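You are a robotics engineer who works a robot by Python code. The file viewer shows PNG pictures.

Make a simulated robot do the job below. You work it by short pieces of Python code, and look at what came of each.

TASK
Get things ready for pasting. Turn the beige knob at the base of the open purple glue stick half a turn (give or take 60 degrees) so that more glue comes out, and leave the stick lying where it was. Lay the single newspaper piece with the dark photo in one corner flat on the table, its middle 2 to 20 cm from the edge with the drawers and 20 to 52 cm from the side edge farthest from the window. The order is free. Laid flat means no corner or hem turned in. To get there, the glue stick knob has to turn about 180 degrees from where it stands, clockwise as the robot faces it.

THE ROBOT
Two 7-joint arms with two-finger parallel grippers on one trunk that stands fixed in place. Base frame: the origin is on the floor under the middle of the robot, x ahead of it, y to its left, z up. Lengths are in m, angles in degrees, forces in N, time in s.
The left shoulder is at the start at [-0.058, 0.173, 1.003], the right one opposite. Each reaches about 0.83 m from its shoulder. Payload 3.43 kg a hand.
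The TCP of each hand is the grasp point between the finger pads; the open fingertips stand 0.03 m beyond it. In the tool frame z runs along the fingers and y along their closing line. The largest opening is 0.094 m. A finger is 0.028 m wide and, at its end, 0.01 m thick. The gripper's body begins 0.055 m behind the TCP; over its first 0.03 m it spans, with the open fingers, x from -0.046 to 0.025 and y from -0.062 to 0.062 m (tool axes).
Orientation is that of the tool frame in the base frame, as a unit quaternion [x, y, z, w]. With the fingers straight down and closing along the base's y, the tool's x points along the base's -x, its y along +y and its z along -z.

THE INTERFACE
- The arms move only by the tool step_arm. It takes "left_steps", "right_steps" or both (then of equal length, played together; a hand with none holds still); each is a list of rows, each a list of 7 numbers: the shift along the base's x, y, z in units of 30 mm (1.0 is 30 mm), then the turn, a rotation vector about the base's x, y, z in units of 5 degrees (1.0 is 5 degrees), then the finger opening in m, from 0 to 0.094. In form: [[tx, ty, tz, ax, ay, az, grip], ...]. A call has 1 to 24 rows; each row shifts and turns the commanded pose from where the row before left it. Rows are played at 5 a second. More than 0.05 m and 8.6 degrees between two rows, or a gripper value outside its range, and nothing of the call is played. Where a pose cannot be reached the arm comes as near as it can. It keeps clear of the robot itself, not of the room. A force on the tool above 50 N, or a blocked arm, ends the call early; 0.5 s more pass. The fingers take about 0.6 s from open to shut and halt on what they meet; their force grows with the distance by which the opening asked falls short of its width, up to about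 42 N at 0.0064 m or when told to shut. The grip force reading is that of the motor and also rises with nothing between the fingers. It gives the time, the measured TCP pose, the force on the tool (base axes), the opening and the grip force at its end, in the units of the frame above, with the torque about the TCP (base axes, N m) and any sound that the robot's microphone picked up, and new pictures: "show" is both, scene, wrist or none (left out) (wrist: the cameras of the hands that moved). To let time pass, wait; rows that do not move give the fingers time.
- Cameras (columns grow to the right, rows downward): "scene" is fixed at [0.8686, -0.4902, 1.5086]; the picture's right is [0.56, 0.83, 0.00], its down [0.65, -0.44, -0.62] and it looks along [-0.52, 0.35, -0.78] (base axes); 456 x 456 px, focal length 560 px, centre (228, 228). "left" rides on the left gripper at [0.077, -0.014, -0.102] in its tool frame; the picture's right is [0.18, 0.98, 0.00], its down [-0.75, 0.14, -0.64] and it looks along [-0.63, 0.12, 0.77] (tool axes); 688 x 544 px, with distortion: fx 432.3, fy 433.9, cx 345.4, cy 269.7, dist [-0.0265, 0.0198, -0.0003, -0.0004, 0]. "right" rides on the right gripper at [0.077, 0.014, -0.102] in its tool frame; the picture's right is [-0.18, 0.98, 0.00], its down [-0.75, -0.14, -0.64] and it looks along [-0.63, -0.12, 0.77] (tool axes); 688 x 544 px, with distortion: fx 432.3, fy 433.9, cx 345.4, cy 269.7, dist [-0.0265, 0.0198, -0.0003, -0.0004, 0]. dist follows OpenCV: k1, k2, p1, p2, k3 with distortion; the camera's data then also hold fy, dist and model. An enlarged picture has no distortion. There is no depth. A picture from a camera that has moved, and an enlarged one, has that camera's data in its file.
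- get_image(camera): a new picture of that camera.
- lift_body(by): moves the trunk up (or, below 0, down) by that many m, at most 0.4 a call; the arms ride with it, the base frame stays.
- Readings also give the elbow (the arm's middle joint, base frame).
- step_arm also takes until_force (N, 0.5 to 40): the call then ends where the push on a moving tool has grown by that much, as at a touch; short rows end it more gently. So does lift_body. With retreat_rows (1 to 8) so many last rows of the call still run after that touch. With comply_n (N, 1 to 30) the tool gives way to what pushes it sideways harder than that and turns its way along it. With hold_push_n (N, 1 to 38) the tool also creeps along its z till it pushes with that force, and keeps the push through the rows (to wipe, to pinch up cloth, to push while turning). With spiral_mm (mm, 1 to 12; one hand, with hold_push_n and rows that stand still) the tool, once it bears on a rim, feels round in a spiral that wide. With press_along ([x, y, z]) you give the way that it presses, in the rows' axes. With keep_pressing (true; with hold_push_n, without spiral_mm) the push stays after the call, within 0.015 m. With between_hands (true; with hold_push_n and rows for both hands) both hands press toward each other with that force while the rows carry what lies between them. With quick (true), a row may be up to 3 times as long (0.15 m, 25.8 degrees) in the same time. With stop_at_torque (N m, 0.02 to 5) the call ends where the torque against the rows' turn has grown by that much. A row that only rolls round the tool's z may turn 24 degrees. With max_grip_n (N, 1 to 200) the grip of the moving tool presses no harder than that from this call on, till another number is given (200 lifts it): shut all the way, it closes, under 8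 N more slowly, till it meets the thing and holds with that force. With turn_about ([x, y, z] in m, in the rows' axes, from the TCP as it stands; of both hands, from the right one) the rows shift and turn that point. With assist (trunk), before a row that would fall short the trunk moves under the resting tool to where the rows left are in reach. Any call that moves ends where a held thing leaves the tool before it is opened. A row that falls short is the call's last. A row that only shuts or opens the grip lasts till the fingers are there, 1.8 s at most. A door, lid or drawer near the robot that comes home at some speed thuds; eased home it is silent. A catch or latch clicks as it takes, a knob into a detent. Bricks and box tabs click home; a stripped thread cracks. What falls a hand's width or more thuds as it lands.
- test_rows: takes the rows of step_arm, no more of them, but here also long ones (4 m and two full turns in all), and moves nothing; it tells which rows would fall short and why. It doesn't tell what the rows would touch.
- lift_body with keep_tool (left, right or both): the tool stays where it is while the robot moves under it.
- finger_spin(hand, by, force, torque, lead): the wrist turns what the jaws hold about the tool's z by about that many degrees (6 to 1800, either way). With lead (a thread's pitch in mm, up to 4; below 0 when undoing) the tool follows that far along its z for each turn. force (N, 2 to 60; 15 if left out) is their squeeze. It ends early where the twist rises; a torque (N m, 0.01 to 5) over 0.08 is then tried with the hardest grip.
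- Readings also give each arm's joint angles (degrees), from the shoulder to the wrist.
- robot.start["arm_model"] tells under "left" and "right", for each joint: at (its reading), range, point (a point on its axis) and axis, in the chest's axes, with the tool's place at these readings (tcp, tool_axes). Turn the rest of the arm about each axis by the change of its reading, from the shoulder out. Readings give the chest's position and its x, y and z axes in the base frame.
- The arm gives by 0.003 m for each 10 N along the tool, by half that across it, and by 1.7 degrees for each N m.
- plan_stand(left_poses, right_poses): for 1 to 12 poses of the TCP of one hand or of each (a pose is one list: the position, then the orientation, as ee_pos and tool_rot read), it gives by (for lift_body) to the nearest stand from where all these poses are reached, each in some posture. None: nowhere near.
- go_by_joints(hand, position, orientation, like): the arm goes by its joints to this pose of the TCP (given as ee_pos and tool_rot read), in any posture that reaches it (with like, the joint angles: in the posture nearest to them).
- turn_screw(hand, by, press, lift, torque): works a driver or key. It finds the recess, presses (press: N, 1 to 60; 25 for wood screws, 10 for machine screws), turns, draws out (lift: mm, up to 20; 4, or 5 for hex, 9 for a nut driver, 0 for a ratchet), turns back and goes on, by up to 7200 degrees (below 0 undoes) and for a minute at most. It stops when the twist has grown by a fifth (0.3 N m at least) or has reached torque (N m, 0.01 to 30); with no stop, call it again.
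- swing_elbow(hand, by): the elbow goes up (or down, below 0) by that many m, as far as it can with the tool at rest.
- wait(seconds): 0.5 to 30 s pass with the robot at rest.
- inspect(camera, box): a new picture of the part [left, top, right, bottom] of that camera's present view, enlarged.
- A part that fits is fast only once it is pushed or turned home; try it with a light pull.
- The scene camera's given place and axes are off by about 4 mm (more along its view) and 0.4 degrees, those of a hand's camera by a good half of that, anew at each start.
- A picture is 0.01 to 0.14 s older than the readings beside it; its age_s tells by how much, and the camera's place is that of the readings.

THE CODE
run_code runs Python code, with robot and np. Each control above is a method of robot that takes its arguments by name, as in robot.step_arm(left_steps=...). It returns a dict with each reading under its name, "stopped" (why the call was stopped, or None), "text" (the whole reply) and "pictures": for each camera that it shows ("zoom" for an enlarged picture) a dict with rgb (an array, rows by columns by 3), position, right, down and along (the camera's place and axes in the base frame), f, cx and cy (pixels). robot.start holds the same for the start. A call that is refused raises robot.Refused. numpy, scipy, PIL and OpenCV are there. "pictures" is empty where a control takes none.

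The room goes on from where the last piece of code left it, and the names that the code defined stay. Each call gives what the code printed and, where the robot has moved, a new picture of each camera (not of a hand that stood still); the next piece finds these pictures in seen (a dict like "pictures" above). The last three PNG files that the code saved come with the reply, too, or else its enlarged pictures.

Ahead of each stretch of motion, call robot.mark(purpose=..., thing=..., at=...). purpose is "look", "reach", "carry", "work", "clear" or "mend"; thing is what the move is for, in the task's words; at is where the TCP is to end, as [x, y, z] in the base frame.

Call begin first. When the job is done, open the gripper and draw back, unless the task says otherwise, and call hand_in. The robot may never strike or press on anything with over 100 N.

Request:
begin()

```text
The code runs in /workdir/runs/start0.
time_s: 0.0
left_ee_pos: [0.362, -0.0329, 1.0605]
left_tool_rot: [0.0, 1.0, 0.0, 0.0]
left_force: [0.3, -0.1, -0.2]
left_ft_torque: [0.0, 0.0, -0.02]
left_opening: 0.0941
left_gripper_force: 0.1
left_joint angles: [-42.5, 29.0, -5.7, 74.5, -18.3, 82.6, 39.2]
left_elbow: [0.1242, 0.1469, 1.2694]
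right_ee_pos: [0.2739, -0.3323, 1.1083]
right_tool_rot: [-0.001, 1.0, 0.001, -0.001]
right_force: [0.2, -0.3, 0.1]
right_ft_torque: [0.01, 0.01, 0.01]
right_opening: 0.0941
right_gripper_force: 0.0
right_joint angles: [5.6, -7.8, 0.1, 92.4, -19.0, 85.0, -6.9]
right_elbow: [-0.0248, -0.2841, 1.3061]
trunk travel left (down, up): [-0.28, 0.056]
chest position: [-0.0871, 0.0007, 1.0068]
chest axes: [[0.9897, 0.0, -0.1434], [0.0, 1.0, 0.0], [0.1434, 0.0, 0.9897]]
at 0 s; pictures: scene, right, left
```

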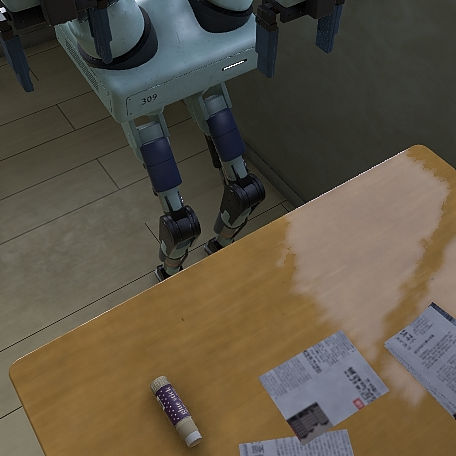

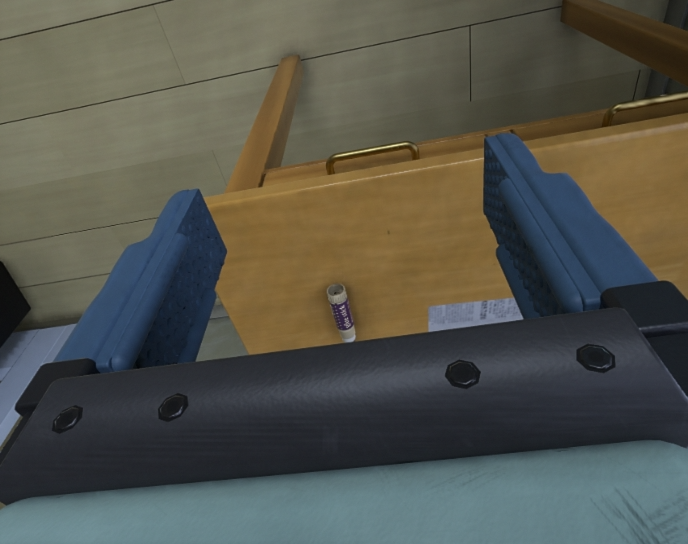

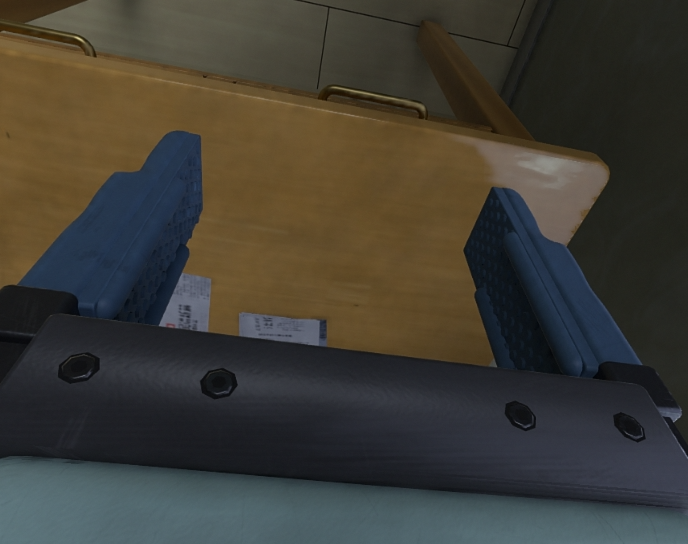

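```python
print(robot.start.keys())
print(robot.start['text'])
print(robot.start['arm_model'])
for k,p in robot.start['pictures'].items():
    print(k,{a:(b if a!='rgb' else b.shape) for a,b in p.items()})
z1=robot.inspect(camera='scene',box=[130,355,230,455])
z2=robot.inspect(camera='scene',box=[228,228,456,456])
z3=robot.inspect(camera='right',box=[300,270,390,360])
print(z1['text'])
```

```text
dict_keys(['stopped', 'text', 'time_s', 'left_ee_pos', 'left_tool_rot', 'left_force', 'left_ft_torque', 'left_opening', 'left_gripper_force', 'left_joint angles', 'left_elbow', 'right_ee_pos', 'right_tool_rot', 'right_force', 'right_ft_torque', 'right_opening', 'right_gripper_force', 'right_joint angles', 'right_elbow', 'trunk travel left (down, up)', 'chest position', 'chest axes', 'pictures', 'arm_model'])
time_s: 0.0
left_ee_pos: [0.362, -0.0329, 1.0605]
left_tool_rot: [0.0, 1.0, 0.0, 0.0]
left_force: [0.3, -0.1, -0.2]
left_ft_torque: [0.0, 0.0, -0.02]
left_opening: 0.0941
left_gripper_force: 0.1
left_joint angles: [-42.5, 29.0, -5.7, 74.5, -18.3, 82.6, 39.2]
left_elbow: [0.1242, 0.1469, 1.2694]
right_ee_pos: [0.2739, -0.3323, 1.1083]
right_tool_rot: [-0.001, 1.0, 0.001, -0.001]
right_force: [0.2, -0.3, 0.1]
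right_ft_torque: [0.01, 0.01, 0.01]
right_opening: 0.0941
right_gripper_force: 0.0
right_joint angles: [5.6, -7.8, 0.1, 92.4, -19.0, 85.0, -6.9]
right_elbow: [-0.0248, -0.2841, 1.3061]
trunk travel left (down, up): [-0.28, 0.056]
chest position: [-0.0871, 0.0007, 1.0068]
chest axes: [[0.9897, 0.0, -0.1434], [0.0, 1.0, 0.0], [0.1434, 0.0, 0.9897]]
{'left': {'at': [-42.52, 29.03, -5.71, 74.49, -18.29, 82.6, 39.25], 'range': [[-129.0, 129.0], [-84.0, 118.0], [-147.0, 147.0], [2.0, 147.0], [-164.0, 164.0], [-115.0, 115.0], [-172.0, 172.0]], 'point': [[0.03, 0.1192, -0.1485], [0.03, 0.1734, 0.0], [0.0646, 0.1726, 0.0903], [0.1705, 0.1478, 0.2912], [0.2501, 0.0939, 0.3242], [0.4076, -0.0331, 0.3207], [0.4177, -0.0331, 0.2514]], 'axis': [[0.0, 0.3429, 0.9394], [0.6758, 0.6924, -0.2527], [-0.3577, 0.0082, -0.9338], [0.6083, 0.7608, -0.2263], [-0.7784, 0.6275, 0.0173], [0.6262, 0.7743, 0.0908], [-0.1435, 0.0, 0.9897]], 'slides': [False, False, False, False, False, False, False], 'tcp': [0.4371, -0.0331, 0.1178], 'tool_axes': [[-0.9897, 0.0001, -0.1435], [0.0001, 1.0, 0.0], [0.1435, 0.0, -0.9897]]}, 'right': {'at': [5.57, -7.82, 0.15, 92.44, -18.99, 85.0, -6.95], 'range': [[-129.0, 129.0], [-84.0, 118.0], [-147.0, 147.0], [2.0, 147.0], [-164.0, 164.0], [-115.0, 115.0], [-172.0, 172.0]], 'point': [[0.03, -0.1192, -0.1485], [0.03, -0.1734, 0.0], [0.0169, -0.2051, 0.0905], [0.0213, -0.2837, 0.3049], [0.1124, -0.307, 0.3435], [0.313, -0.3314, 0.3548], [0.323, -0.3314, 0.2856]], 'axis': [[0.0, 0.3429, -0.9394], [0.0971, 0.9349, 0.3413], [-0.1355, -0.3273, 0.9352], [0.0946, 0.9353, 0.341], [0.9911, -0.1206, 0.0559], [0.1198, 0.9927, 0.0172], [0.1437, -0.0002, -0.9896]], 'slides': [False, False, False, False, False, False, False], 'tcp': [0.3424, -0.3315, 0.152], 'tool_axes': [[-0.9896,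 0.0001, -0.1437], [0.0001, 1.0, -0.0002], [0.1437, -0.0002, -0.9896]]}}
scene {'position': array([ 0.8686, -0.4902,  1.5086]), 'right': array([0.5591, 0.8291, 0.    ]), 'down': array([ 0.6493, -0.4379, -0.6218]), 'along': array([-0.5155,  0.3477, -0.7832]), 'f': 559.9, 'cx': 228.0, 'cy': 228.0, 'age_s': 0.039, 'rgb': (456, 456, 3)}
right {'position': array([ 0.1954, -0.3181,  1.2093]), 'right': array([0.1844, 0.9829, 0.0011]), 'down': array([ 0.7532, -0.1421,  0.6423]), 'along': array([ 0.6314, -0.1176, -0.7665]), 'f': 432.3, 'cx': 345.4, 'cy': 269.7, 'fy': 433.9, 'dist': array([-0.0265,  0.0198, -0.0003, -0.0004,  0.    ]), 'model': 'radial', 'age_s': 0.035, 'rgb': (544, 688, 3)}
left {'position': array([ 0.2846, -0.0462,  1.1637]), 'right': array([-0.1835,  0.983 ,  0.0016]), 'down': array([0.7535, 0.1395, 0.6424]), 'along': array([ 0.6314,  0.1191, -0.7663]), 'f': 432.3, 'cx': 345.4, 'cy': 269.7, 'fy': 433.9, 'dist': array([-0.0265,  0.0198, -0.0003, -0.0004,  0.    ]), 'model': 'radial', 'age_s': 0.049, 'rgb': (544, 688, 3)}
4.56 times; it has an f, cx and cy of its own
at 3 s; pictures: 002_zoom.png, 003_zoom.png, 004_zoom.png
```

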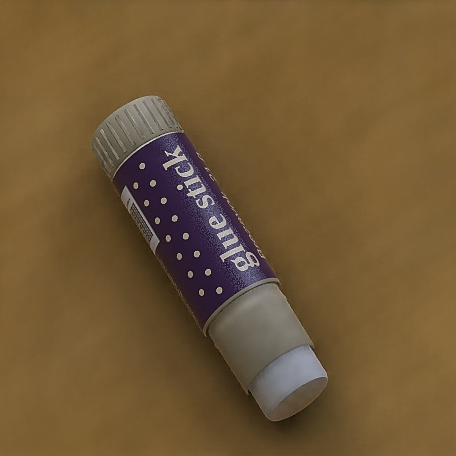

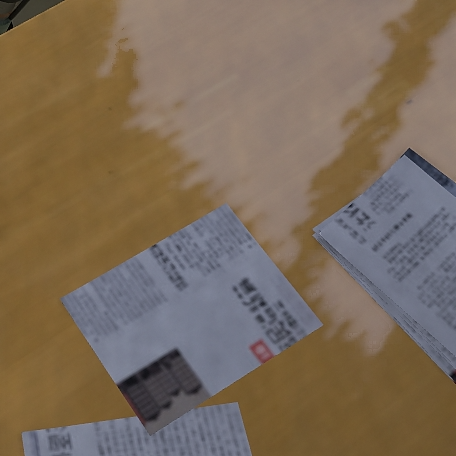

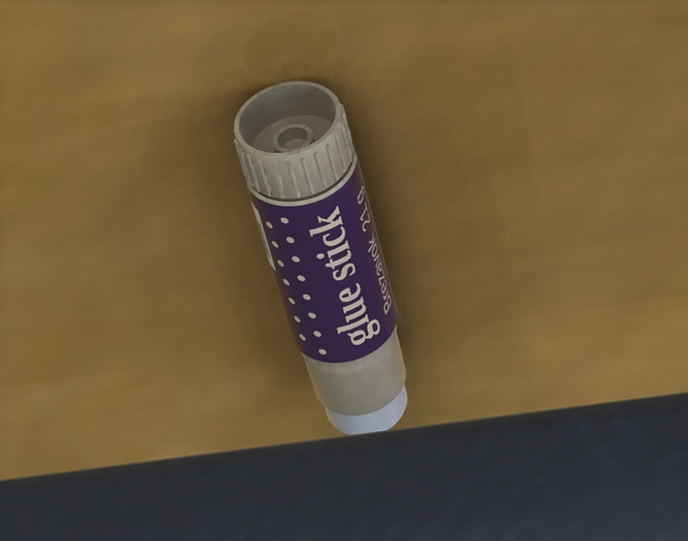

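```python
import cv2
from PIL import Image
from scipy.spatial.transform import Rotation as Rot
def ray(p,u,v):
    x=(u-p['cx'])/p['f']; y=(v-p['cy'])/p.get('fy',p['f'])
    if p.get('dist') is not None:
        K=np.array([[p['f'],0,p['cx']],[0,p.get('fy',p['f']),p['cy']],[0,0,1]])
        x,y=cv2.undistortPoints(np.array([[[u,v]]],float),K,np.array(p['dist'],float))[0,0]
    d=np.array(p['along'])+x*np.array(p['right'])+y*np.array(p['down'])
    return np.array(p['position']),d/np.linalg.norm(d)
def onz(p,u,v,z):
    o,d=ray(p,u,v); return o+d*(z-o[2])/d[2]
def tri(*obs):
    A=np.zeros((3,3));b=np.zeros(3);rs=[ray(*o) for o in obs]
    for o,d in rs:
        M=np.eye(3)-np.outer(d,d);A+=M;b+=M@o
    X=np.linalg.solve(A,b)
    return X,[float(np.linalg.norm(np.cross(X-o,d))) for o,d in rs]
def proj(p,X):
    X=np.array(X,float)-p['position']
    c=np.array([X@p['right'],X@p['down'],X@p['along']]);x,y=c[0]/c[2],c[1]/c[2]
    if p.get('dist') is not None:
        k1,k2,p1,p2,k3=p['dist'];r2=x*x+y*y;s=1+k1*r2+k2*r2*r2
        x,y=x*s+2*p1*x*y+p2*(r2+2*x*x),y*s+p1*(r2+2*y*y)+2*p2*x*y
    return np.array([p['cx']+p['f']*x,p['cy']+p.get('fy',p['f'])*y])
np.set_printoptions(precision=4,suppress=True)
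S0=robot.start['pictures']['scene'];R0=robot.start['pictures']['right'];L0=robot.start['pictures']['left']
Z1=z1['pictures']['zoom'];Z2=z2['pictures']['zoom'];Z3=z3['pictures']['zoom']
print({k:v for k,v in Z1.items() if k!='rgb'})
print('spot',tri((S0,182.5,319),(R0,388,231),(L0,8,135)))
print('paper NW corner',tri((Z2,61,299),(R0,428,307)))
print('paper corner2',tri((Z2,226,203),(L0,211,277)))
print('stack corner',tri((Z2,313,232),(L0,239,312)),tri((Z2,409,148),(L0,326,319)))
a=robot.inspect(camera='right',box=[400,260,540,370])
b=robot.inspect(camera='left',box=[150,240,350,390])
c=robot.inspect(camera='right',box=[0,130,300,430])
```

```text
{'position': array([ 0.8686, -0.4902,  1.5086]), 'right': array([0.5591, 0.8291, 0.    ]), 'down': array([ 0.6493, -0.4379, -0.6218]), 'along': array([-0.5155,  0.3477, -0.7832]), 'f': 2553.2, 'cx': 446.9, 'cy': -579.1, 'age_s': 0.049}
spot (array([ 0.496 , -0.3203,  0.7844]), [0.0013541321900992812, 0.0019467244468042188, 0.0007765595413983822])
paper NW corner (array([ 0.6313, -0.2819,  0.7862]), [0.0016106967248776902, 0.0016106967248777024])
paper corner2 (array([ 0.6377, -0.1385,  0.7837]), [0.0007958159371616102, 0.0007958159371616319])
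stack corner (array([ 0.6897, -0.1039,  0.7848]), [0.0015922150269081583, 0.0015922150269081338]) (array([0.6802, 0.0039, 0.7861]), [0.0006716531542664616, 0.0006716531542665969])
at 4 s; pictures: 005_zoom.png, 006_zoom.png, 007_zoom.png
```

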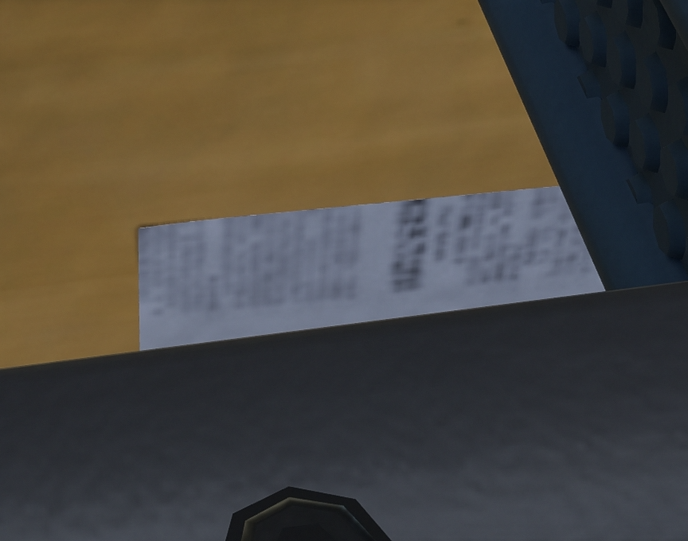

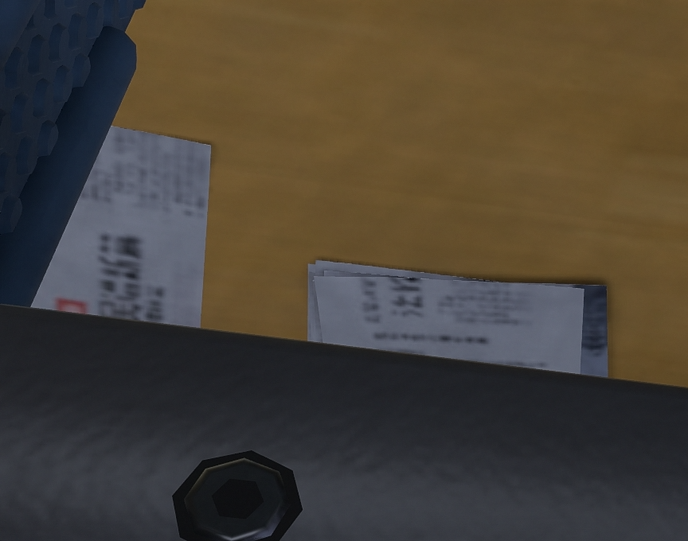

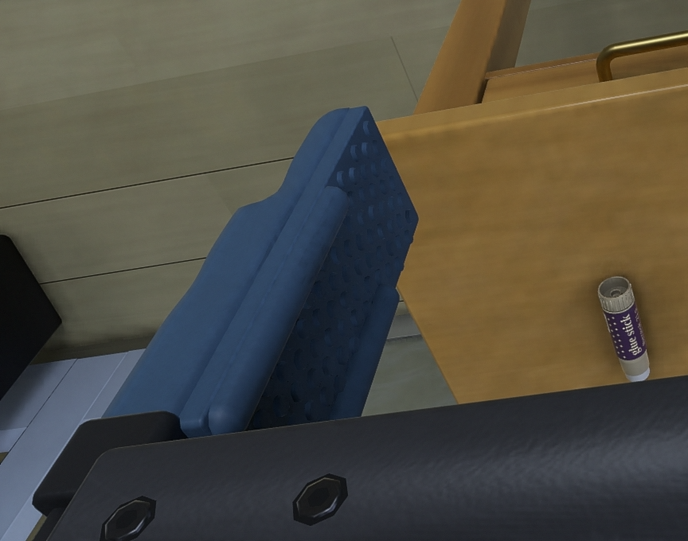

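```python
TZ=0.785
for n,uv in dict(e1=(60,319.5),e2=(250,223),e3=(400,150),cornerR=(9,367),side1=(20,400),side2=(43,454),cornerL=(420,145),sideL=(455,168)).items():
    print(n,onz(S0,*uv,TZ))
for n,uv in dict(a=(61,299),b=(226,203),c=(323,324),d=(152,433),o1=(22,433),o2=(238,402),s1=(313,232),s2=(409,148),s3=(455,384)).items():
    print(n,onz(Z2,*uv,TZ))
print('R0 edge',onz(R0,230,201,TZ),onz(R0,480,156,TZ),onz(R0,680,123,TZ),onz(R0,222,305,TZ),onz(R0,246,352,TZ))
print('L0 edge',onz(L0,5,59,TZ),onz(L0,300,108,TZ),onz(L0,590,161,TZ),onz(L0,600,195,TZ),onz(L0,570,240,TZ))
a=robot.inspect(camera='scene',box=[228,0,456,228])
b=robot.inspect(camera='left',box=[400,0,688,300])
c=robot.inspect(camera='scene',box=[0,300,156,456])
```

```text
e1 [ 0.3966 -0.4678  0.785 ]
e2 [ 0.404  -0.1327  0.785 ]
e3 [0.4176 0.1989 0.785 ]
cornerR [ 0.4264 -0.556   0.785 ]
side1 [ 0.4796 -0.5606  0.785 ]
side2 [ 0.562  -0.5623  0.785 ]
cornerL [0.4288 0.2396 0.785 ]
sideL [0.5067 0.2477 0.785 ]
a [ 0.631  -0.2799  0.785 ]
b [ 0.6385 -0.1383  0.785 ]
c [ 0.7436 -0.1445  0.785 ]
d [ 0.7353 -0.2846  0.785 ]
o1 [ 0.6894 -0.3526  0.785 ]
o2 [ 0.751  -0.2265  0.785 ]
s1 [ 0.6903 -0.1024  0.785 ]
s2 [0.6801 0.0054 0.785 ]
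s3 [ 0.8209 -0.1021  0.785 ]
R0 edge [ 0.4214 -0.4929  0.785 ] [ 0.4182 -0.2151  0.785 ] [ 0.4189 -0.0169  0.785 ] [ 0.5755 -0.5618  0.785 ] [ 0.6773 -0.5623  0.785 ]
L0 edge [ 0.4276 -0.3012  0.785 ] [ 0.4234 -0.06    0.785 ] [0.422 0.217 0.785] [0.4539 0.2469 0.785 ] [0.5108 0.2454 0.785 ]
at 4 s; pictures: 008_zoom.png, 009_zoom.png, 010_zoom.png
```

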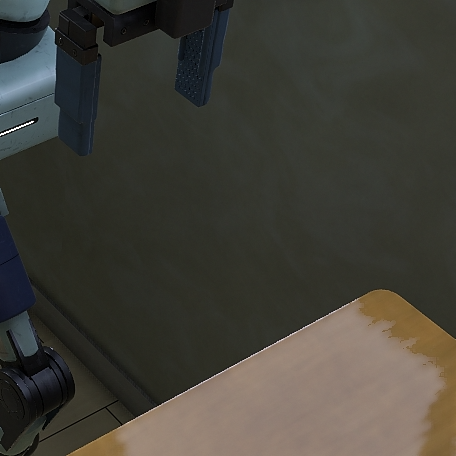

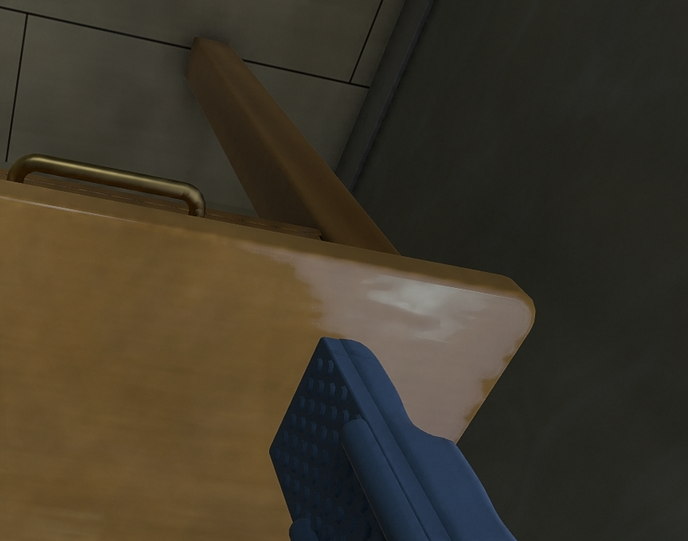

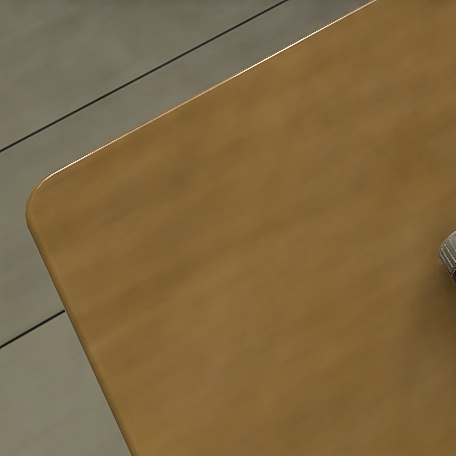

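```python
# stick axis from silhouette edges in two views
def plane(p,a,b):
    o,d1=ray(p,*a);_,d2=ray(p,*b);n=np.cross(d1,d2);return o,n/np.linalg.norm(n)
Image.fromarray(Z1['rgb']).resize((912,912),Image.LANCZOS).save('a.png')
Image.fromarray(Z3['rgb'][50:460,180:460]).resize((560,820),Image.LANCZOS).save('b.png')
for r in (0.012,0.013):
    print(r,'knob end centre',onz(Z3,287,118,TZ+r),'glue tip centre',onz(Z1,298,398,TZ+r))
q=[0,1,0,0]
for P in ([0.58,-0.41,0.815],[0.65,-0.21,0.815],[0.68,-0.21,0.815],[0.5,-0.21,0.815]):
    print(P,robot.plan_stand(right_poses=[P+q])['text'])
    print(P,'L',robot.plan_stand(left_poses=[P+q])['text'])
```

```text
0.012 knob end centre [ 0.5657 -0.4001  0.797 ] glue tip centre [ 0.6598 -0.3984  0.797 ]
0.013 knob end centre [ 0.5648 -0.3999  0.798 ] glue tip centre [ 0.6601 -0.3985  0.798 ]
[0.58, -0.41, 0.815] by: None
[0.58, -0.41, 0.815] L by: None
[0.65, -0.21, 0.815] by: None
[0.65, -0.21, 0.815] L by: None
[0.68, -0.21, 0.815] by: None
[0.68, -0.21, 0.815] L by: None
[0.5, -0.21, 0.815] by: 0.0
[0.5, -0.21, 0.815] L by: None
at 4 s; pictures: scene, a.png, b.png
```

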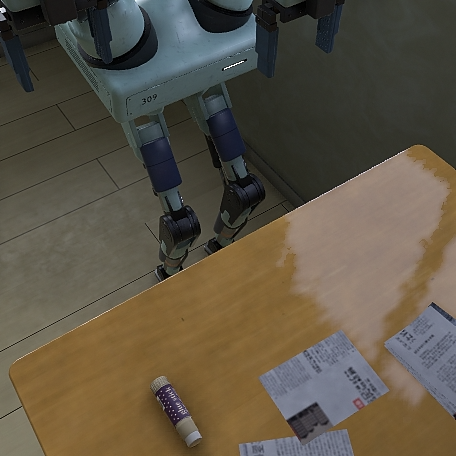

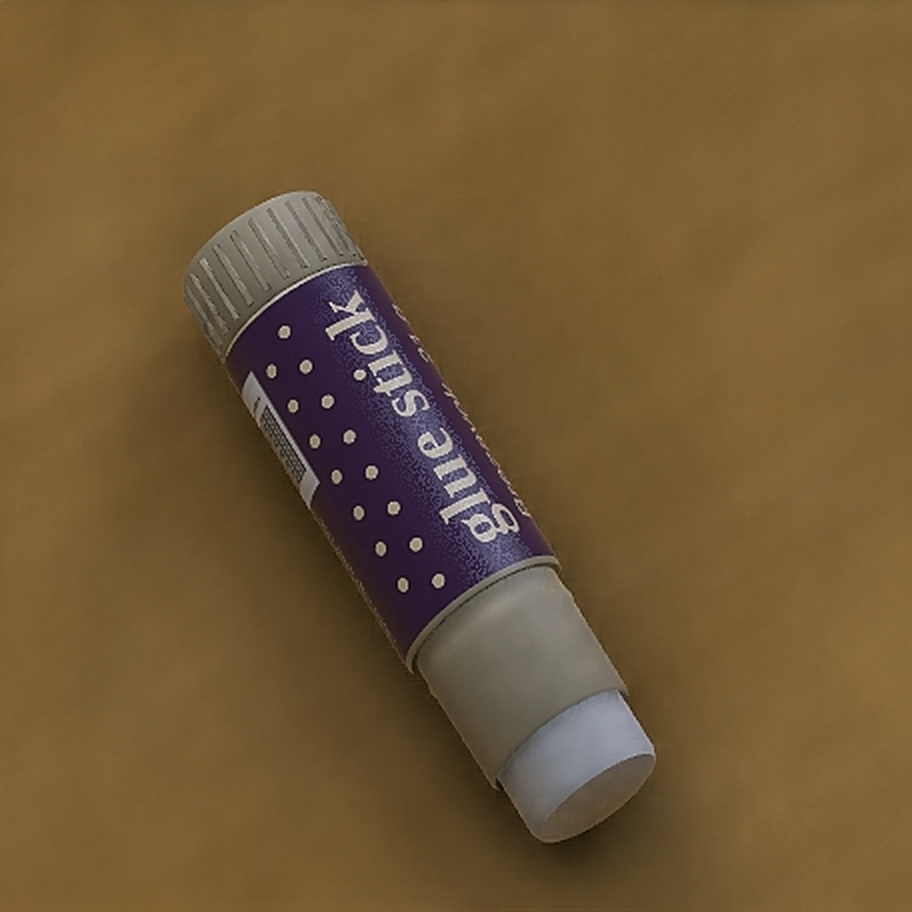

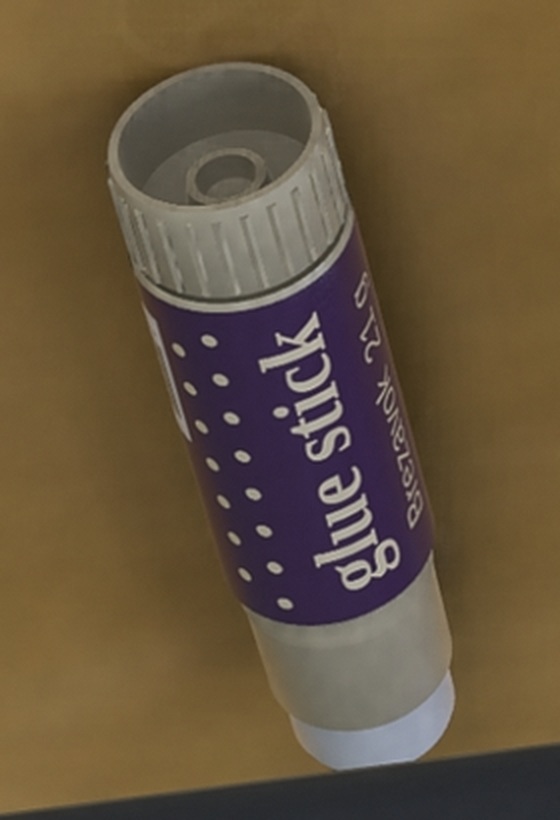

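```python
A=lambda u,v:(Z1,u/2,v/2)
B=lambda u,v:(Z3,180+u/2,50+v/2)
for n,a,b in [('dot1',(285,331),(209,341)),('dotlast',(439,580),(286,604)),('dotl2',(403,585),(245,574)),('idot',(359,374),(279,412))]:
    print(n,tri(A(*a),B(*b)))
zc=TZ+0.0128
for n,a,b in [('knob top',(184,283),(328,200)),('knob/body',(222,358),(370,262)),('body end',(410,672),(558,562)),('neck end',(497,788),(628,692)),('glue',(533,832),(654,757))]:
    P=onz(*A(*a),zc);Q=onz(*A(*b),zc);o,d1=ray(*A(*a));o,d2=ray(*A(*b))
    print(n,(P+Q)/2,np.linalg.norm(d1-d2)*np.linalg.norm((P+Q)/2-o))
for n,a,b in [('knob top',(107,165),(328,112)),('knob/body',(138,272),(353,208)),('body end',(240,595),(435,545)),('neck end',(288,708),(452,665))]:
    P=onz(*B(*a),zc);Q=onz(*B(*b),zc);o,d1=ray(*B(*a));o,d2=ray(*B(*b))
    print(n,(P+Q)/2,np.linalg.norm(d1-d2)*np.linalg.norm((P+Q)/2-o))
DOWN=Rot.from_quat([0,1,0,0])
def lean(t,yaw=0): return Rot.from_euler('z',yaw,degrees=True)*Rot.from_euler('y',-t,degrees=True)*DOWN
for t in (10,15,20,25,30,35,40,45):
    R=lean(t);z=R.apply([0,0,1])
    P=np.array([0.61,-0.399,0.798])-0.015*z
    Q=np.array([0.655,-0.21,0.785])-0.03*z
    print(t,P,robot.plan_stand(right_poses=[list(P)+list(R.as_quat())])['text'],Q,robot.plan_stand(right_poses=[list(Q)+list(R.as_quat())])['text'])
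```

```text
dot1 (array([ 0.5838, -0.4033,  0.8097]), [0.0008672285424644042, 0.0008672285424644729])
dotlast (array([ 0.6265, -0.4032,  0.8095]), [0.0007392703345793625, 0.0007392703345793559])
dotl2 (array([ 0.6235, -0.4074,  0.807 ]), [0.0007311421874867375, 0.0007311421874866971])
idot (array([ 0.5953, -0.3978,  0.8103]), [0.0008733248281603391, 0.0008733248281601883])
knob top [ 0.565  -0.3976  0.7978] 0.02358134127025879
knob/body [ 0.5773 -0.398   0.7978] 0.024757742926386387
body end [ 0.6306 -0.3984  0.7978] 0.024827021468317167
neck end [ 0.6511 -0.3982  0.7978] 0.021552247137542
glue [ 0.6597 -0.3986  0.7978] 0.018866877179154223
knob top [ 0.5654 -0.3997  0.7978] 0.024337717552177663
knob/body [ 0.5807 -0.3997  0.7978] 0.024436098816559396
body end [ 0.6343 -0.3996  0.7978] 0.023237971281662943
neck end [ 0.6548 -0.3995  0.7978] 0.01999213924288027
10 [ 0.6074 -0.399   0.8128] by: None [ 0.6498 -0.21    0.8145] by: None
15 [ 0.6061 -0.399   0.8125] by: None [ 0.6472 -0.21    0.814 ] by: None
20 [ 0.6049 -0.399   0.8121] by: None [ 0.6447 -0.21    0.8132] by: None
25 [ 0.6037 -0.399   0.8116] by: None [ 0.6423 -0.21    0.8122] by: None
30 [ 0.6025 -0.399   0.811 ] by: None [ 0.64  -0.21   0.811] by: None
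35 [ 0.6014 -0.399   0.8103] by: 0.0 [ 0.6378 -0.21    0.8096] by: 0.0
40 [ 0.6004 -0.399   0.8095] by: 0.0 [ 0.6357 -0.21    0.808 ] by: 0.0
45 [ 0.5994 -0.399   0.8086] by: 0.0 [ 0.6338 -0.21    0.8062] by: 0.0
at 4 s; pictures: scene
```

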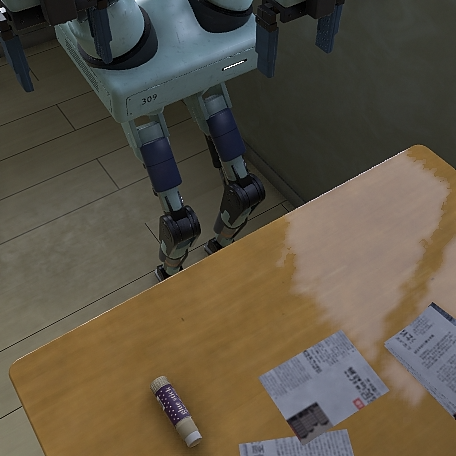

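```python
from scipy.optimize import least_squares
from scipy.spatial.transform import Slerp
AM=robot.start['arm_model']; ST=dict(robot.start)
def fk(h,q,st=None):
    st=st or ST
    m=AM[h];C=np.array(st['chest axes']).T;c=np.array(st['chest position'])
    R=np.eye(3);t=np.zeros(3);pts=[]
    for i in range(7):
        p=np.array(m['point'][i]);a=np.array(m['axis'][i]);a=a/np.linalg.norm(a)
        pts.append(c+C@(R@p+t))
        Ri=Rot.from_rotvec(a*np.radians(q[i]-m['at'][i])).as_matrix()
        t=t+R@(p-Ri@p);R=R@Ri
    return c+C@(R@np.array(m['tcp'])+t),Rot.from_matrix(C@R@np.array(m['tool_axes']).T),np.array(pts)
def ik(h,P,R,q0,w=2e-5):
    rg=np.array(AM[h]['range']);q0=np.clip(np.array(q0,float),rg[:,0]+.1,rg[:,1]-.1)
    def f(q):
        p,r,_=fk(h,q);return np.r_[p-P,0.2*(r*R.inv()).as_rotvec(),w*(q-q0)]
    s=least_squares(f,q0,bounds=(rg[:,0],rg[:,1]));return s.x,np.linalg.norm(s.fun[:6])
for h in('left','right'):
    p,r,pts=fk(h,ST[h+'_joint angles']);print(p,r.as_quat(),pts[1],pts[3],pts[5])
def pose(h): return np.array(ST[h+'_ee_pos']),Rot.from_quat(ST[h+'_tool_rot'])
def longrows(h,poses,g=0.05):
    p,r=pose(h);rows=[]
    for P,R in poses:
        rows.append([*((np.array(P)-p)/0.03),*(np.degrees((R*r.inv()).as_rotvec())/5),g]);p,r=np.array(P),R
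    return [[float(x) for x in r] for r in rows]
roll=lambda a:Rot.from_euler('z',a,degrees=True)
for t in (25,28,30,33,36):
    R=lean(t);Q=np.array([0.66,-0.21,0.785])-R.apply([0.012,0,0.03])
    print(t,Q,ik('right',Q,R,ST['right_joint angles']))
    print(robot.test_rows(right_steps=longrows('right',[(Q+[-0.03,0,0.06],R),(Q,R)]))['text'])
for t in (24,27,30,33):
    R=lean(t)*roll(180);Q=np.array([0.615,-0.399,0.7975])-R.apply([0,0,0.026])
    print(t,Q,ik('right',Q,R,[0,60,0,30,0,60,150]))
    print(robot.test_rows(right_steps=longrows('right',[([0.5,-0.21,0.85],lean(30)),([0.52,-0.3,0.88],lean(30)*roll(90)),(Q+[-0.03,0,0.06],R),(Q,R)]))['text'])
```

```text
[ 0.3624 -0.0322  1.0608] [ 0.0003  1.     -0.0001  0.0002] [-0.0574  0.1741  1.0025] [0.1233 0.1487 1.2706] [ 0.3623 -0.0322  1.2659]
[ 0.2736 -0.3313  1.1081] [ 0.0012  1.     -0.0002  0.0001] [-0.0574 -0.1727  1.0025] [-0.0222 -0.283   1.3055] [ 0.2736 -0.3312  1.313 ]
25 [ 0.6582 -0.21    0.8173] (array([  0.4118,  74.7639,   0.1549,  13.343 , -19.6147,  57.5601,
        -1.156 ]), np.float64(0.004414427650578742))
right hand would fall short: row 2 (row 2: the arm is stretched; short by 0.009 m and 0.0 degrees; the last pose is in reach with the trunk moved by 0.05 m; with assist the robot looks for a place from which the rows are in reach)
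28 [ 0.6565 -0.21    0.8171] (array([  0.4905,  67.9976,  -0.3399,  28.0493, -21.0212,  47.8635,
         1.9664]), np.float64(5.70617926881584e-05))
every row is in reach
30 [ 0.6554 -0.21    0.817 ] (array([  0.4011,  64.4191,  -1.0793,  36.1556, -21.9041,  41.5326,
         3.9716]), np.float64(2.852575365491062e-05))
every row is in reach
33 [ 0.6537 -0.21    0.8167] (array([  0.0532,  60.9629,  -2.5271,  44.4851, -22.8139,  33.788 ,
         6.3168]), np.float64(1.5230668300424015e-05))
every row is in reach
36 [ 0.6521 -0.21    0.8163] (array([ -0.6515,  58.5595,  -4.5999,  50.8404, -23.1746,  26.8306,
         8.2449]), np.float64(1.1843599468230835e-05))
every row is in reach
24 [ 0.6044 -0.399   0.8213] (array([ 16.3547,  63.4786,  -6.3863,  24.071 ,  -1.3004,  55.7791,
       157.2068]), np.float64(6.131660167975422e-06))
every row is in reach
27 [ 0.6032 -0.399   0.8207] (array([ 16.0944,  57.8868,  -6.7236,  36.5447,   0.5575,  46.1352,
       155.6956]), np.float64(8.248605541732955e-06))
every row is in reach
30 [ 0.602 -0.399  0.82 ] (array([ 16.4386,  54.6337,  -6.1039,  44.2069,   2.0504,  38.9659,
       153.8312]), np.float64(1.1955778581706868e-05))
every row is in reach
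33 [ 0.6008 -0.399   0.8193] (array([ 17.2659,  52.2568,  -4.76  ,  50.1339,   3.3777,  32.6774,
       151.6702]), np.float64(1.4197942865410027e-05))
every row is in reach
at 4 s; pictures: scene
```

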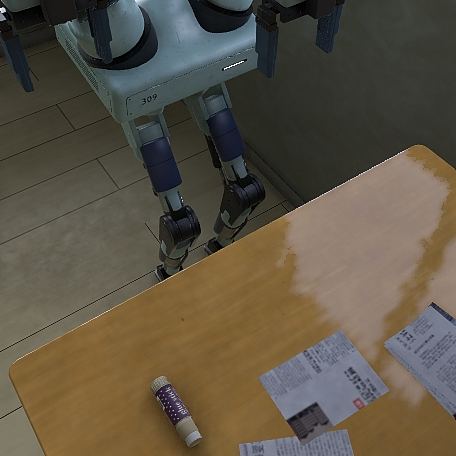

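```python
from scipy.interpolate import CubicSpline
def upd(r):
    ST.update({k:v for k,v in r.items() if k not in('pictures','text')});return r
def ease(n):
    if n<4: return np.arange(1,n+1)/n
    k=min(3,n//2);w=np.array([min(1,(i+1)/(k+1),(n-i)/(k+1)) for i in range(n)]);return np.cumsum(w)/w.sum()
def path(h,way,g,n=None,v=0.03,w=6.5,g0=None,start=None):
    p,r=start or pose(h);Ps=[p]+[np.array(a,float) for a,_ in way];Rs=[r]+[b for _,b in way]
    d=[max(np.linalg.norm(Ps[i+1]-Ps[i])/v,np.degrees((Rs[i+1]*Rs[i].inv()).magnitude())/w,1e-3) for i in range(len(way))]
    s=np.r_[0,np.cumsum(d)];n=n or int(np.ceil(s[-1]+(3 if s[-1]>2.5 else 1)));s=s/s[-1]
    u=np.clip(ease(n),0,1);PP=CubicSpline(s,Ps,bc_type='natural')(u);RR=Slerp(s,Rot.concatenate(Rs))(u)
    rows=[]
    for i in range(n):
        gi=g if g0 is None else g0+(g-g0)*min(1,(i+1)/max(1,min(n*0.7,abs(g-g0)/0.005)))
        rows.append([float(x) for x in [*((PP[i]-p)/0.03),*(np.degrees((RR[i]*r.inv()).as_rotvec())/5),gi]]);p,r=PP[i],RR[i]
    return rows
Rp=lean(31);Qp=np.array([0.657,-0.21,0.785])-Rp.apply([0.012,0,0.03])
Qa=Qp+[-0.035,0,0.075]
rows=path('right',[(Qa,Rp)],0.06,g0=0.094)
print(len(rows),robot.test_rows(right_steps=rows)['text'])
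robot.mark(purpose='reach',thing='newspaper piece with the dark photo',at=[float(x) for x in Qp])
r=upd(robot.step_arm(right_steps=rows));print(r['text'])
```

```text
18 every row is in reach
time_s: 8.1
left_ee_pos: [0.3621, -0.0329, 1.0605]
left_tool_rot: [0.0, 1.0, 0.0, 0.0]
left_force: [-0.4, -0.3, -0.3]
left_ft_torque: [-0.02, 0.03, 0.0]
left_opening: 0.0941
left_gripper_force: 0.1
left_joint angles: [-42.5, 29.0, -5.7, 74.5, -18.3, 82.6, 39.2]
left_elbow: [0.1242, 0.1469, 1.2694]
right_ee_pos: [0.6164, -0.2089, 0.8918]
right_tool_rot: [0.0, 0.963, -0.001, 0.268]
right_force: [0.2, 0.2, -0.2]
right_ft_torque: [-0.01, 0.0, 0.01]
right_opening: 0.0599
right_gripper_force: 0.0
right_joint angles: [-1.8, 46.4, 0.1, 59.5, -28.7, 36.9, 12.1]
right_elbow: [0.2246, -0.2373, 1.1504]
right joints allow a turn about the tool's z of: [200.0, -200.0]
trunk travel left (down, up): [-0.28, 0.056]
chest position: [-0.087, 0.0007, 1.0068]
chest axes: [[0.9897, 0.0, -0.1434], [0.0, 1.0, 0.0], [0.1434, 0.0, 0.9897]]
at 8 s; pictures: scene, right
```

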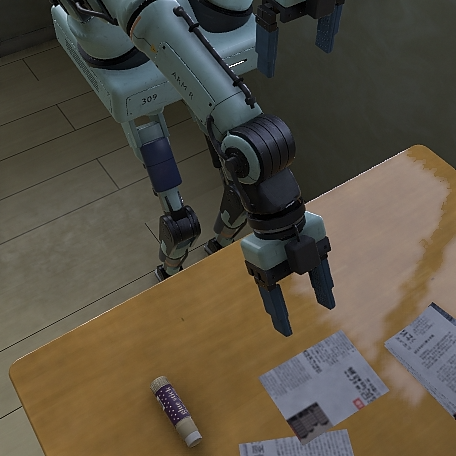

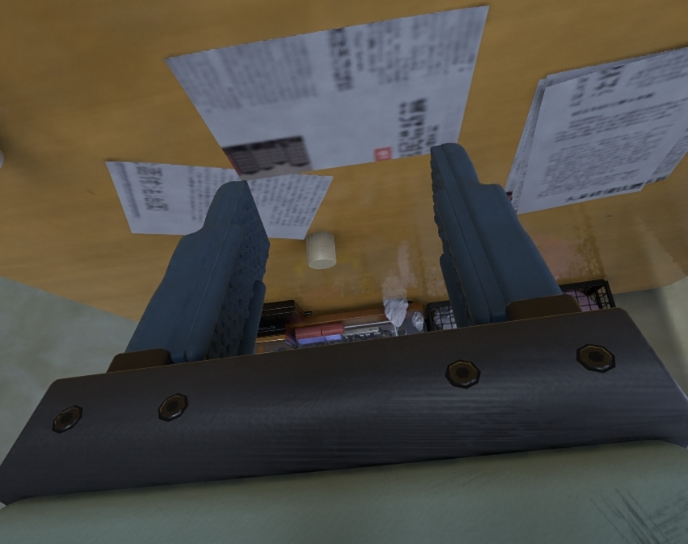

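```python
R1=seen['right']
print(tri((R1,166,59),(Z2,61,299),(R0,428,307)),tri((R1,489,5),(Z2,226,203),(L0,211,277)))
print(tri((R1,166,59),(R0,428,307)))
print([onz(R1,*uv,TZ) for uv in [(106,160),(333,176),(305,239),(132,233),(321,240)]])
a=robot.inspect(camera='scene',box=[215,190,365,340])
b=robot.inspect(camera='right',box=[90,110,350,290])
```

```text
(array([ 0.6315, -0.2811,  0.7849]), [0.0013535365172512952, 0.0012564697511268626, 0.002333465372384562]) (array([ 0.6383, -0.1396,  0.7838]), [0.0019385002845742226, 0.0016426325793325292, 0.0009845902369512872])
(array([ 0.6364, -0.2828,  0.7797]), [0.00070715044100269, 0.00070715044100258])
[array([ 0.6879, -0.3501,  0.785 ]), array([ 0.7456, -0.2275,  0.785 ]), array([ 0.8385, -0.2703,  0.785 ]), array([ 0.7775, -0.3942,  0.785 ]), array([ 0.8458, -0.2575,  0.785 ])]
at 11 s; pictures: 050_zoom.png, 051_zoom.png
```

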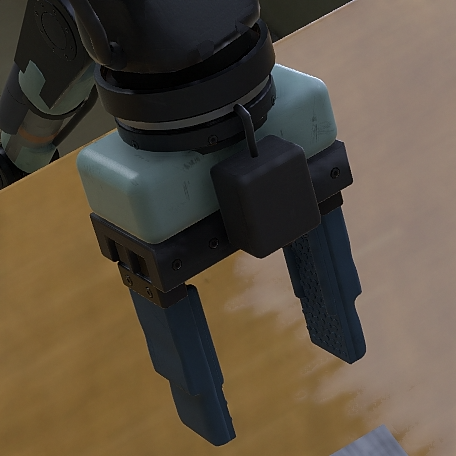

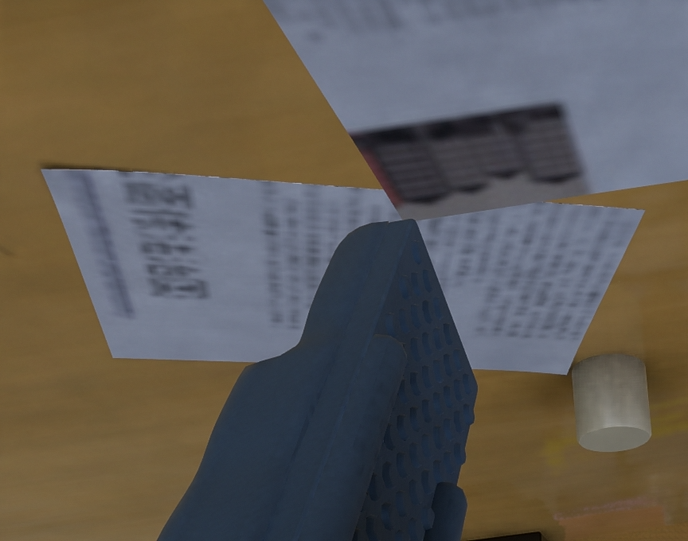

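```python
rows=path('right',[(Qp+[0,0,0.009],Rp)],0.06,v=0.022)
r=upd(robot.step_arm(right_steps=rows));print(r['right_ee_pos'],r['right_force'],r['stopped'])
r=upd(robot.step_arm(right_steps=[[0,0,-0.002/0.03,0,0,0,0.06]]*9,until_force=2.0));print(r['text'])
```

```text
[0.6522, -0.2093, 0.8264] [0.3, 0.7, -0.8] None
time_s: 18.3
left_ee_pos: [0.3619, -0.0329, 1.0604]
left_tool_rot: [0.0, 1.0, 0.0, 0.0]
left_force: [0.5, -0.1, -0.3]
left_ft_torque: [0.0, 0.03, 0.02]
left_opening: 0.0941
left_gripper_force: 0.0
left_joint angles: [-42.5, 29.0, -5.7, 74.5, -18.3, 82.6, 39.2]
left_elbow: [0.1242, 0.1469, 1.2694]
right_ee_pos: [0.6517, -0.2091, 0.8144]
right_tool_rot: [0.0, 0.963, -0.001, 0.268]
right_force: [0.7, 0.4, 1.5]
right_ft_torque: [0.0, -0.01, 0.02]
right_opening: 0.0599
right_gripper_force: 0.0
right_joint angles: [1.5, 62.4, 1.8, 41.3, -27.1, 37.9, 7.4]
right_elbow: [0.2575, -0.2199, 1.0683]
right joints allow a turn about the tool's z of: [190.0, -190.0]
trunk travel left (down, up): [-0.28, 0.056]
chest position: [-0.0872, 0.0007, 1.0067]
chest axes: [[0.9897, 0.0, -0.1433], [0.0, 1.0, 0.0], [0.1433, 0.0, 0.9897]]
stopped in row 9 (right hand): the force on the tool changed by as much as was asked; the commanded pose now lies on the row's line, as far along as the tool got
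at 18 s; pictures: scene, right
```

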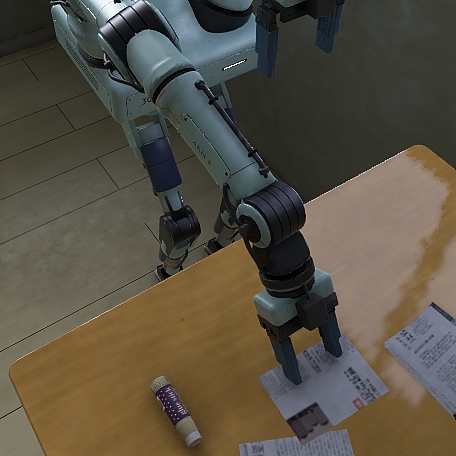

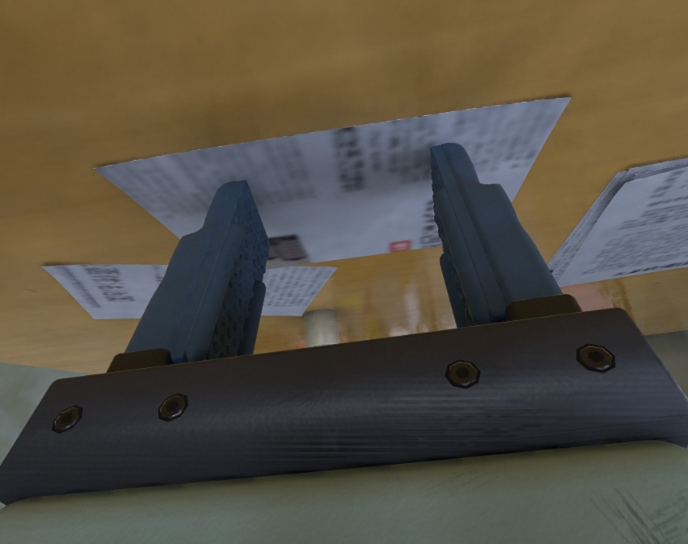

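```python
robot.mark(purpose='carry',thing='newspaper piece with the dark photo',at=[0.492,-0.209,0.814])
u=np.diff(np.r_[0,ease(8)])
r=upd(robot.step_arm(right_steps=[[float(-0.05*a/0.03),0,0,0,0,0,0.06] for a in u],hold_push_n=3,press_along=[0,0,-1]));print(r['text'])
```

```text
time_s: 20.6
left_ee_pos: [0.3618, -0.0328, 1.0605]
left_tool_rot: [0.0, 1.0, 0.0, 0.0]
left_force: [1.0, -0.1, 0.2]
left_ft_torque: [-0.01, -0.04, 0.0]
left_opening: 0.0941
left_gripper_force: 0.0
left_joint angles: [-42.5, 29.0, -5.7, 74.5, -18.3, 82.6, 39.2]
left_elbow: [0.1242, 0.1469, 1.2694]
right_ee_pos: [0.6026, -0.2099, 0.8141]
right_tool_rot: [0.001, 0.963, -0.001, 0.269]
right_force: [1.7, 0.8, 3.6]
right_ft_torque: [0.04, -0.08, -0.02]
right_opening: 0.0599
right_gripper_force: 0.1
right_joint angles: [-1.1, 50.0, -4.4, 67.6, -29.8, 24.2, 15.5]
right_elbow: [0.2329, -0.2323, 1.1332]
right joints allow a turn about the tool's z of: [210.0, -210.0]
trunk travel left (down, up): [-0.28, 0.056]
chest position: [-0.0873, 0.0008, 1.0068]
chest axes: [[0.9897, 0.0, -0.1431], [0.0, 1.0, -0.0001], [0.1431, 0.0001, 0.9897]]
at 21 s; pictures: scene, right
```

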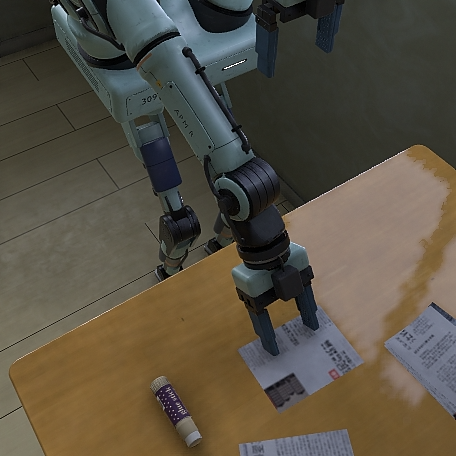

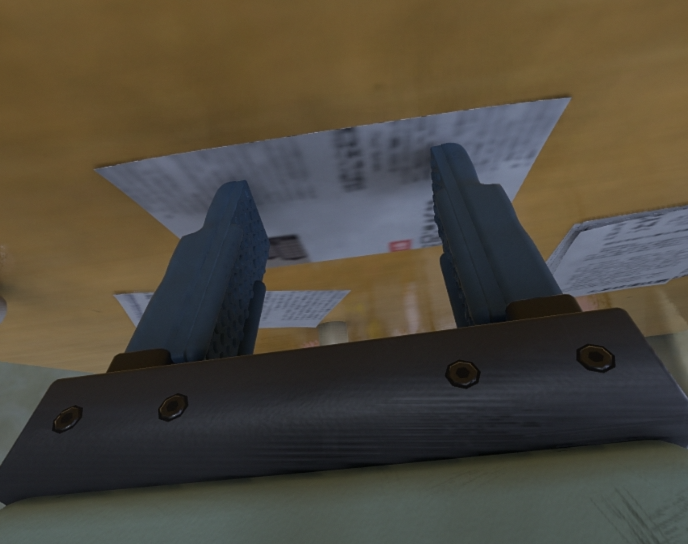

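```python
u=np.diff(np.r_[0,ease(13)])
rows=[[float(-0.11*a/0.03),0,0,0,0,0,0.06] for a in u]
t=robot.test_rows(right_steps=rows)['text'];print(t,ik('right',pose('right')[0]+[-0.11,0,0],Rp,ST['right_joint angles']))
if 'every row' in t:
    r=upd(robot.step_arm(right_steps=rows,hold_push_n=3,press_along=[0,0,-1]));print(r['text'])
```

```text
every row is in reach (array([-15.5113,  35.9086, -23.8359, 101.8127, -29.2837,   4.687 ,
        22.0561]), np.float64(1.8383633451897412e-05))
time_s: 26.8
left_ee_pos: [0.3619, -0.0328, 1.0605]
left_tool_rot: [0.0, 1.0, 0.0, 0.0]
left_force: [-0.4, 0.7, 0.2]
left_ft_torque: [0.03, 0.02, 0.02]
left_opening: 0.0941
left_gripper_force: 0.1
left_joint angles: [-42.5, 29.0, -5.7, 74.5, -18.3, 82.6, 39.2]
left_elbow: [0.1242, 0.1469, 1.2694]
right_ee_pos: [0.4914, -0.2093, 0.8146]
right_tool_rot: [0.0, 0.963, 0.0, 0.269]
right_force: [0.7, 1.0, 4.1]
right_ft_torque: [0.05, -0.06, -0.04]
right_opening: 0.0599
right_gripper_force: 0.0
right_joint angles: [-15.8, 35.9, -24.0, 102.3, -34.1, 4.2, 27.1]
right_elbow: [0.186, -0.2146, 1.2147]
right joints allow a turn about the tool's z of: [250.0, -240.0]
trunk travel left (down, up): [-0.28, 0.056]
chest position: [-0.0872, 0.0008, 1.0068]
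chest axes: [[0.9897, 0.0, -0.1432], [0.0, 1.0, -0.0001], [0.1432, 0.0001, 0.9897]]
at 27 s; pictures: scene, right
```

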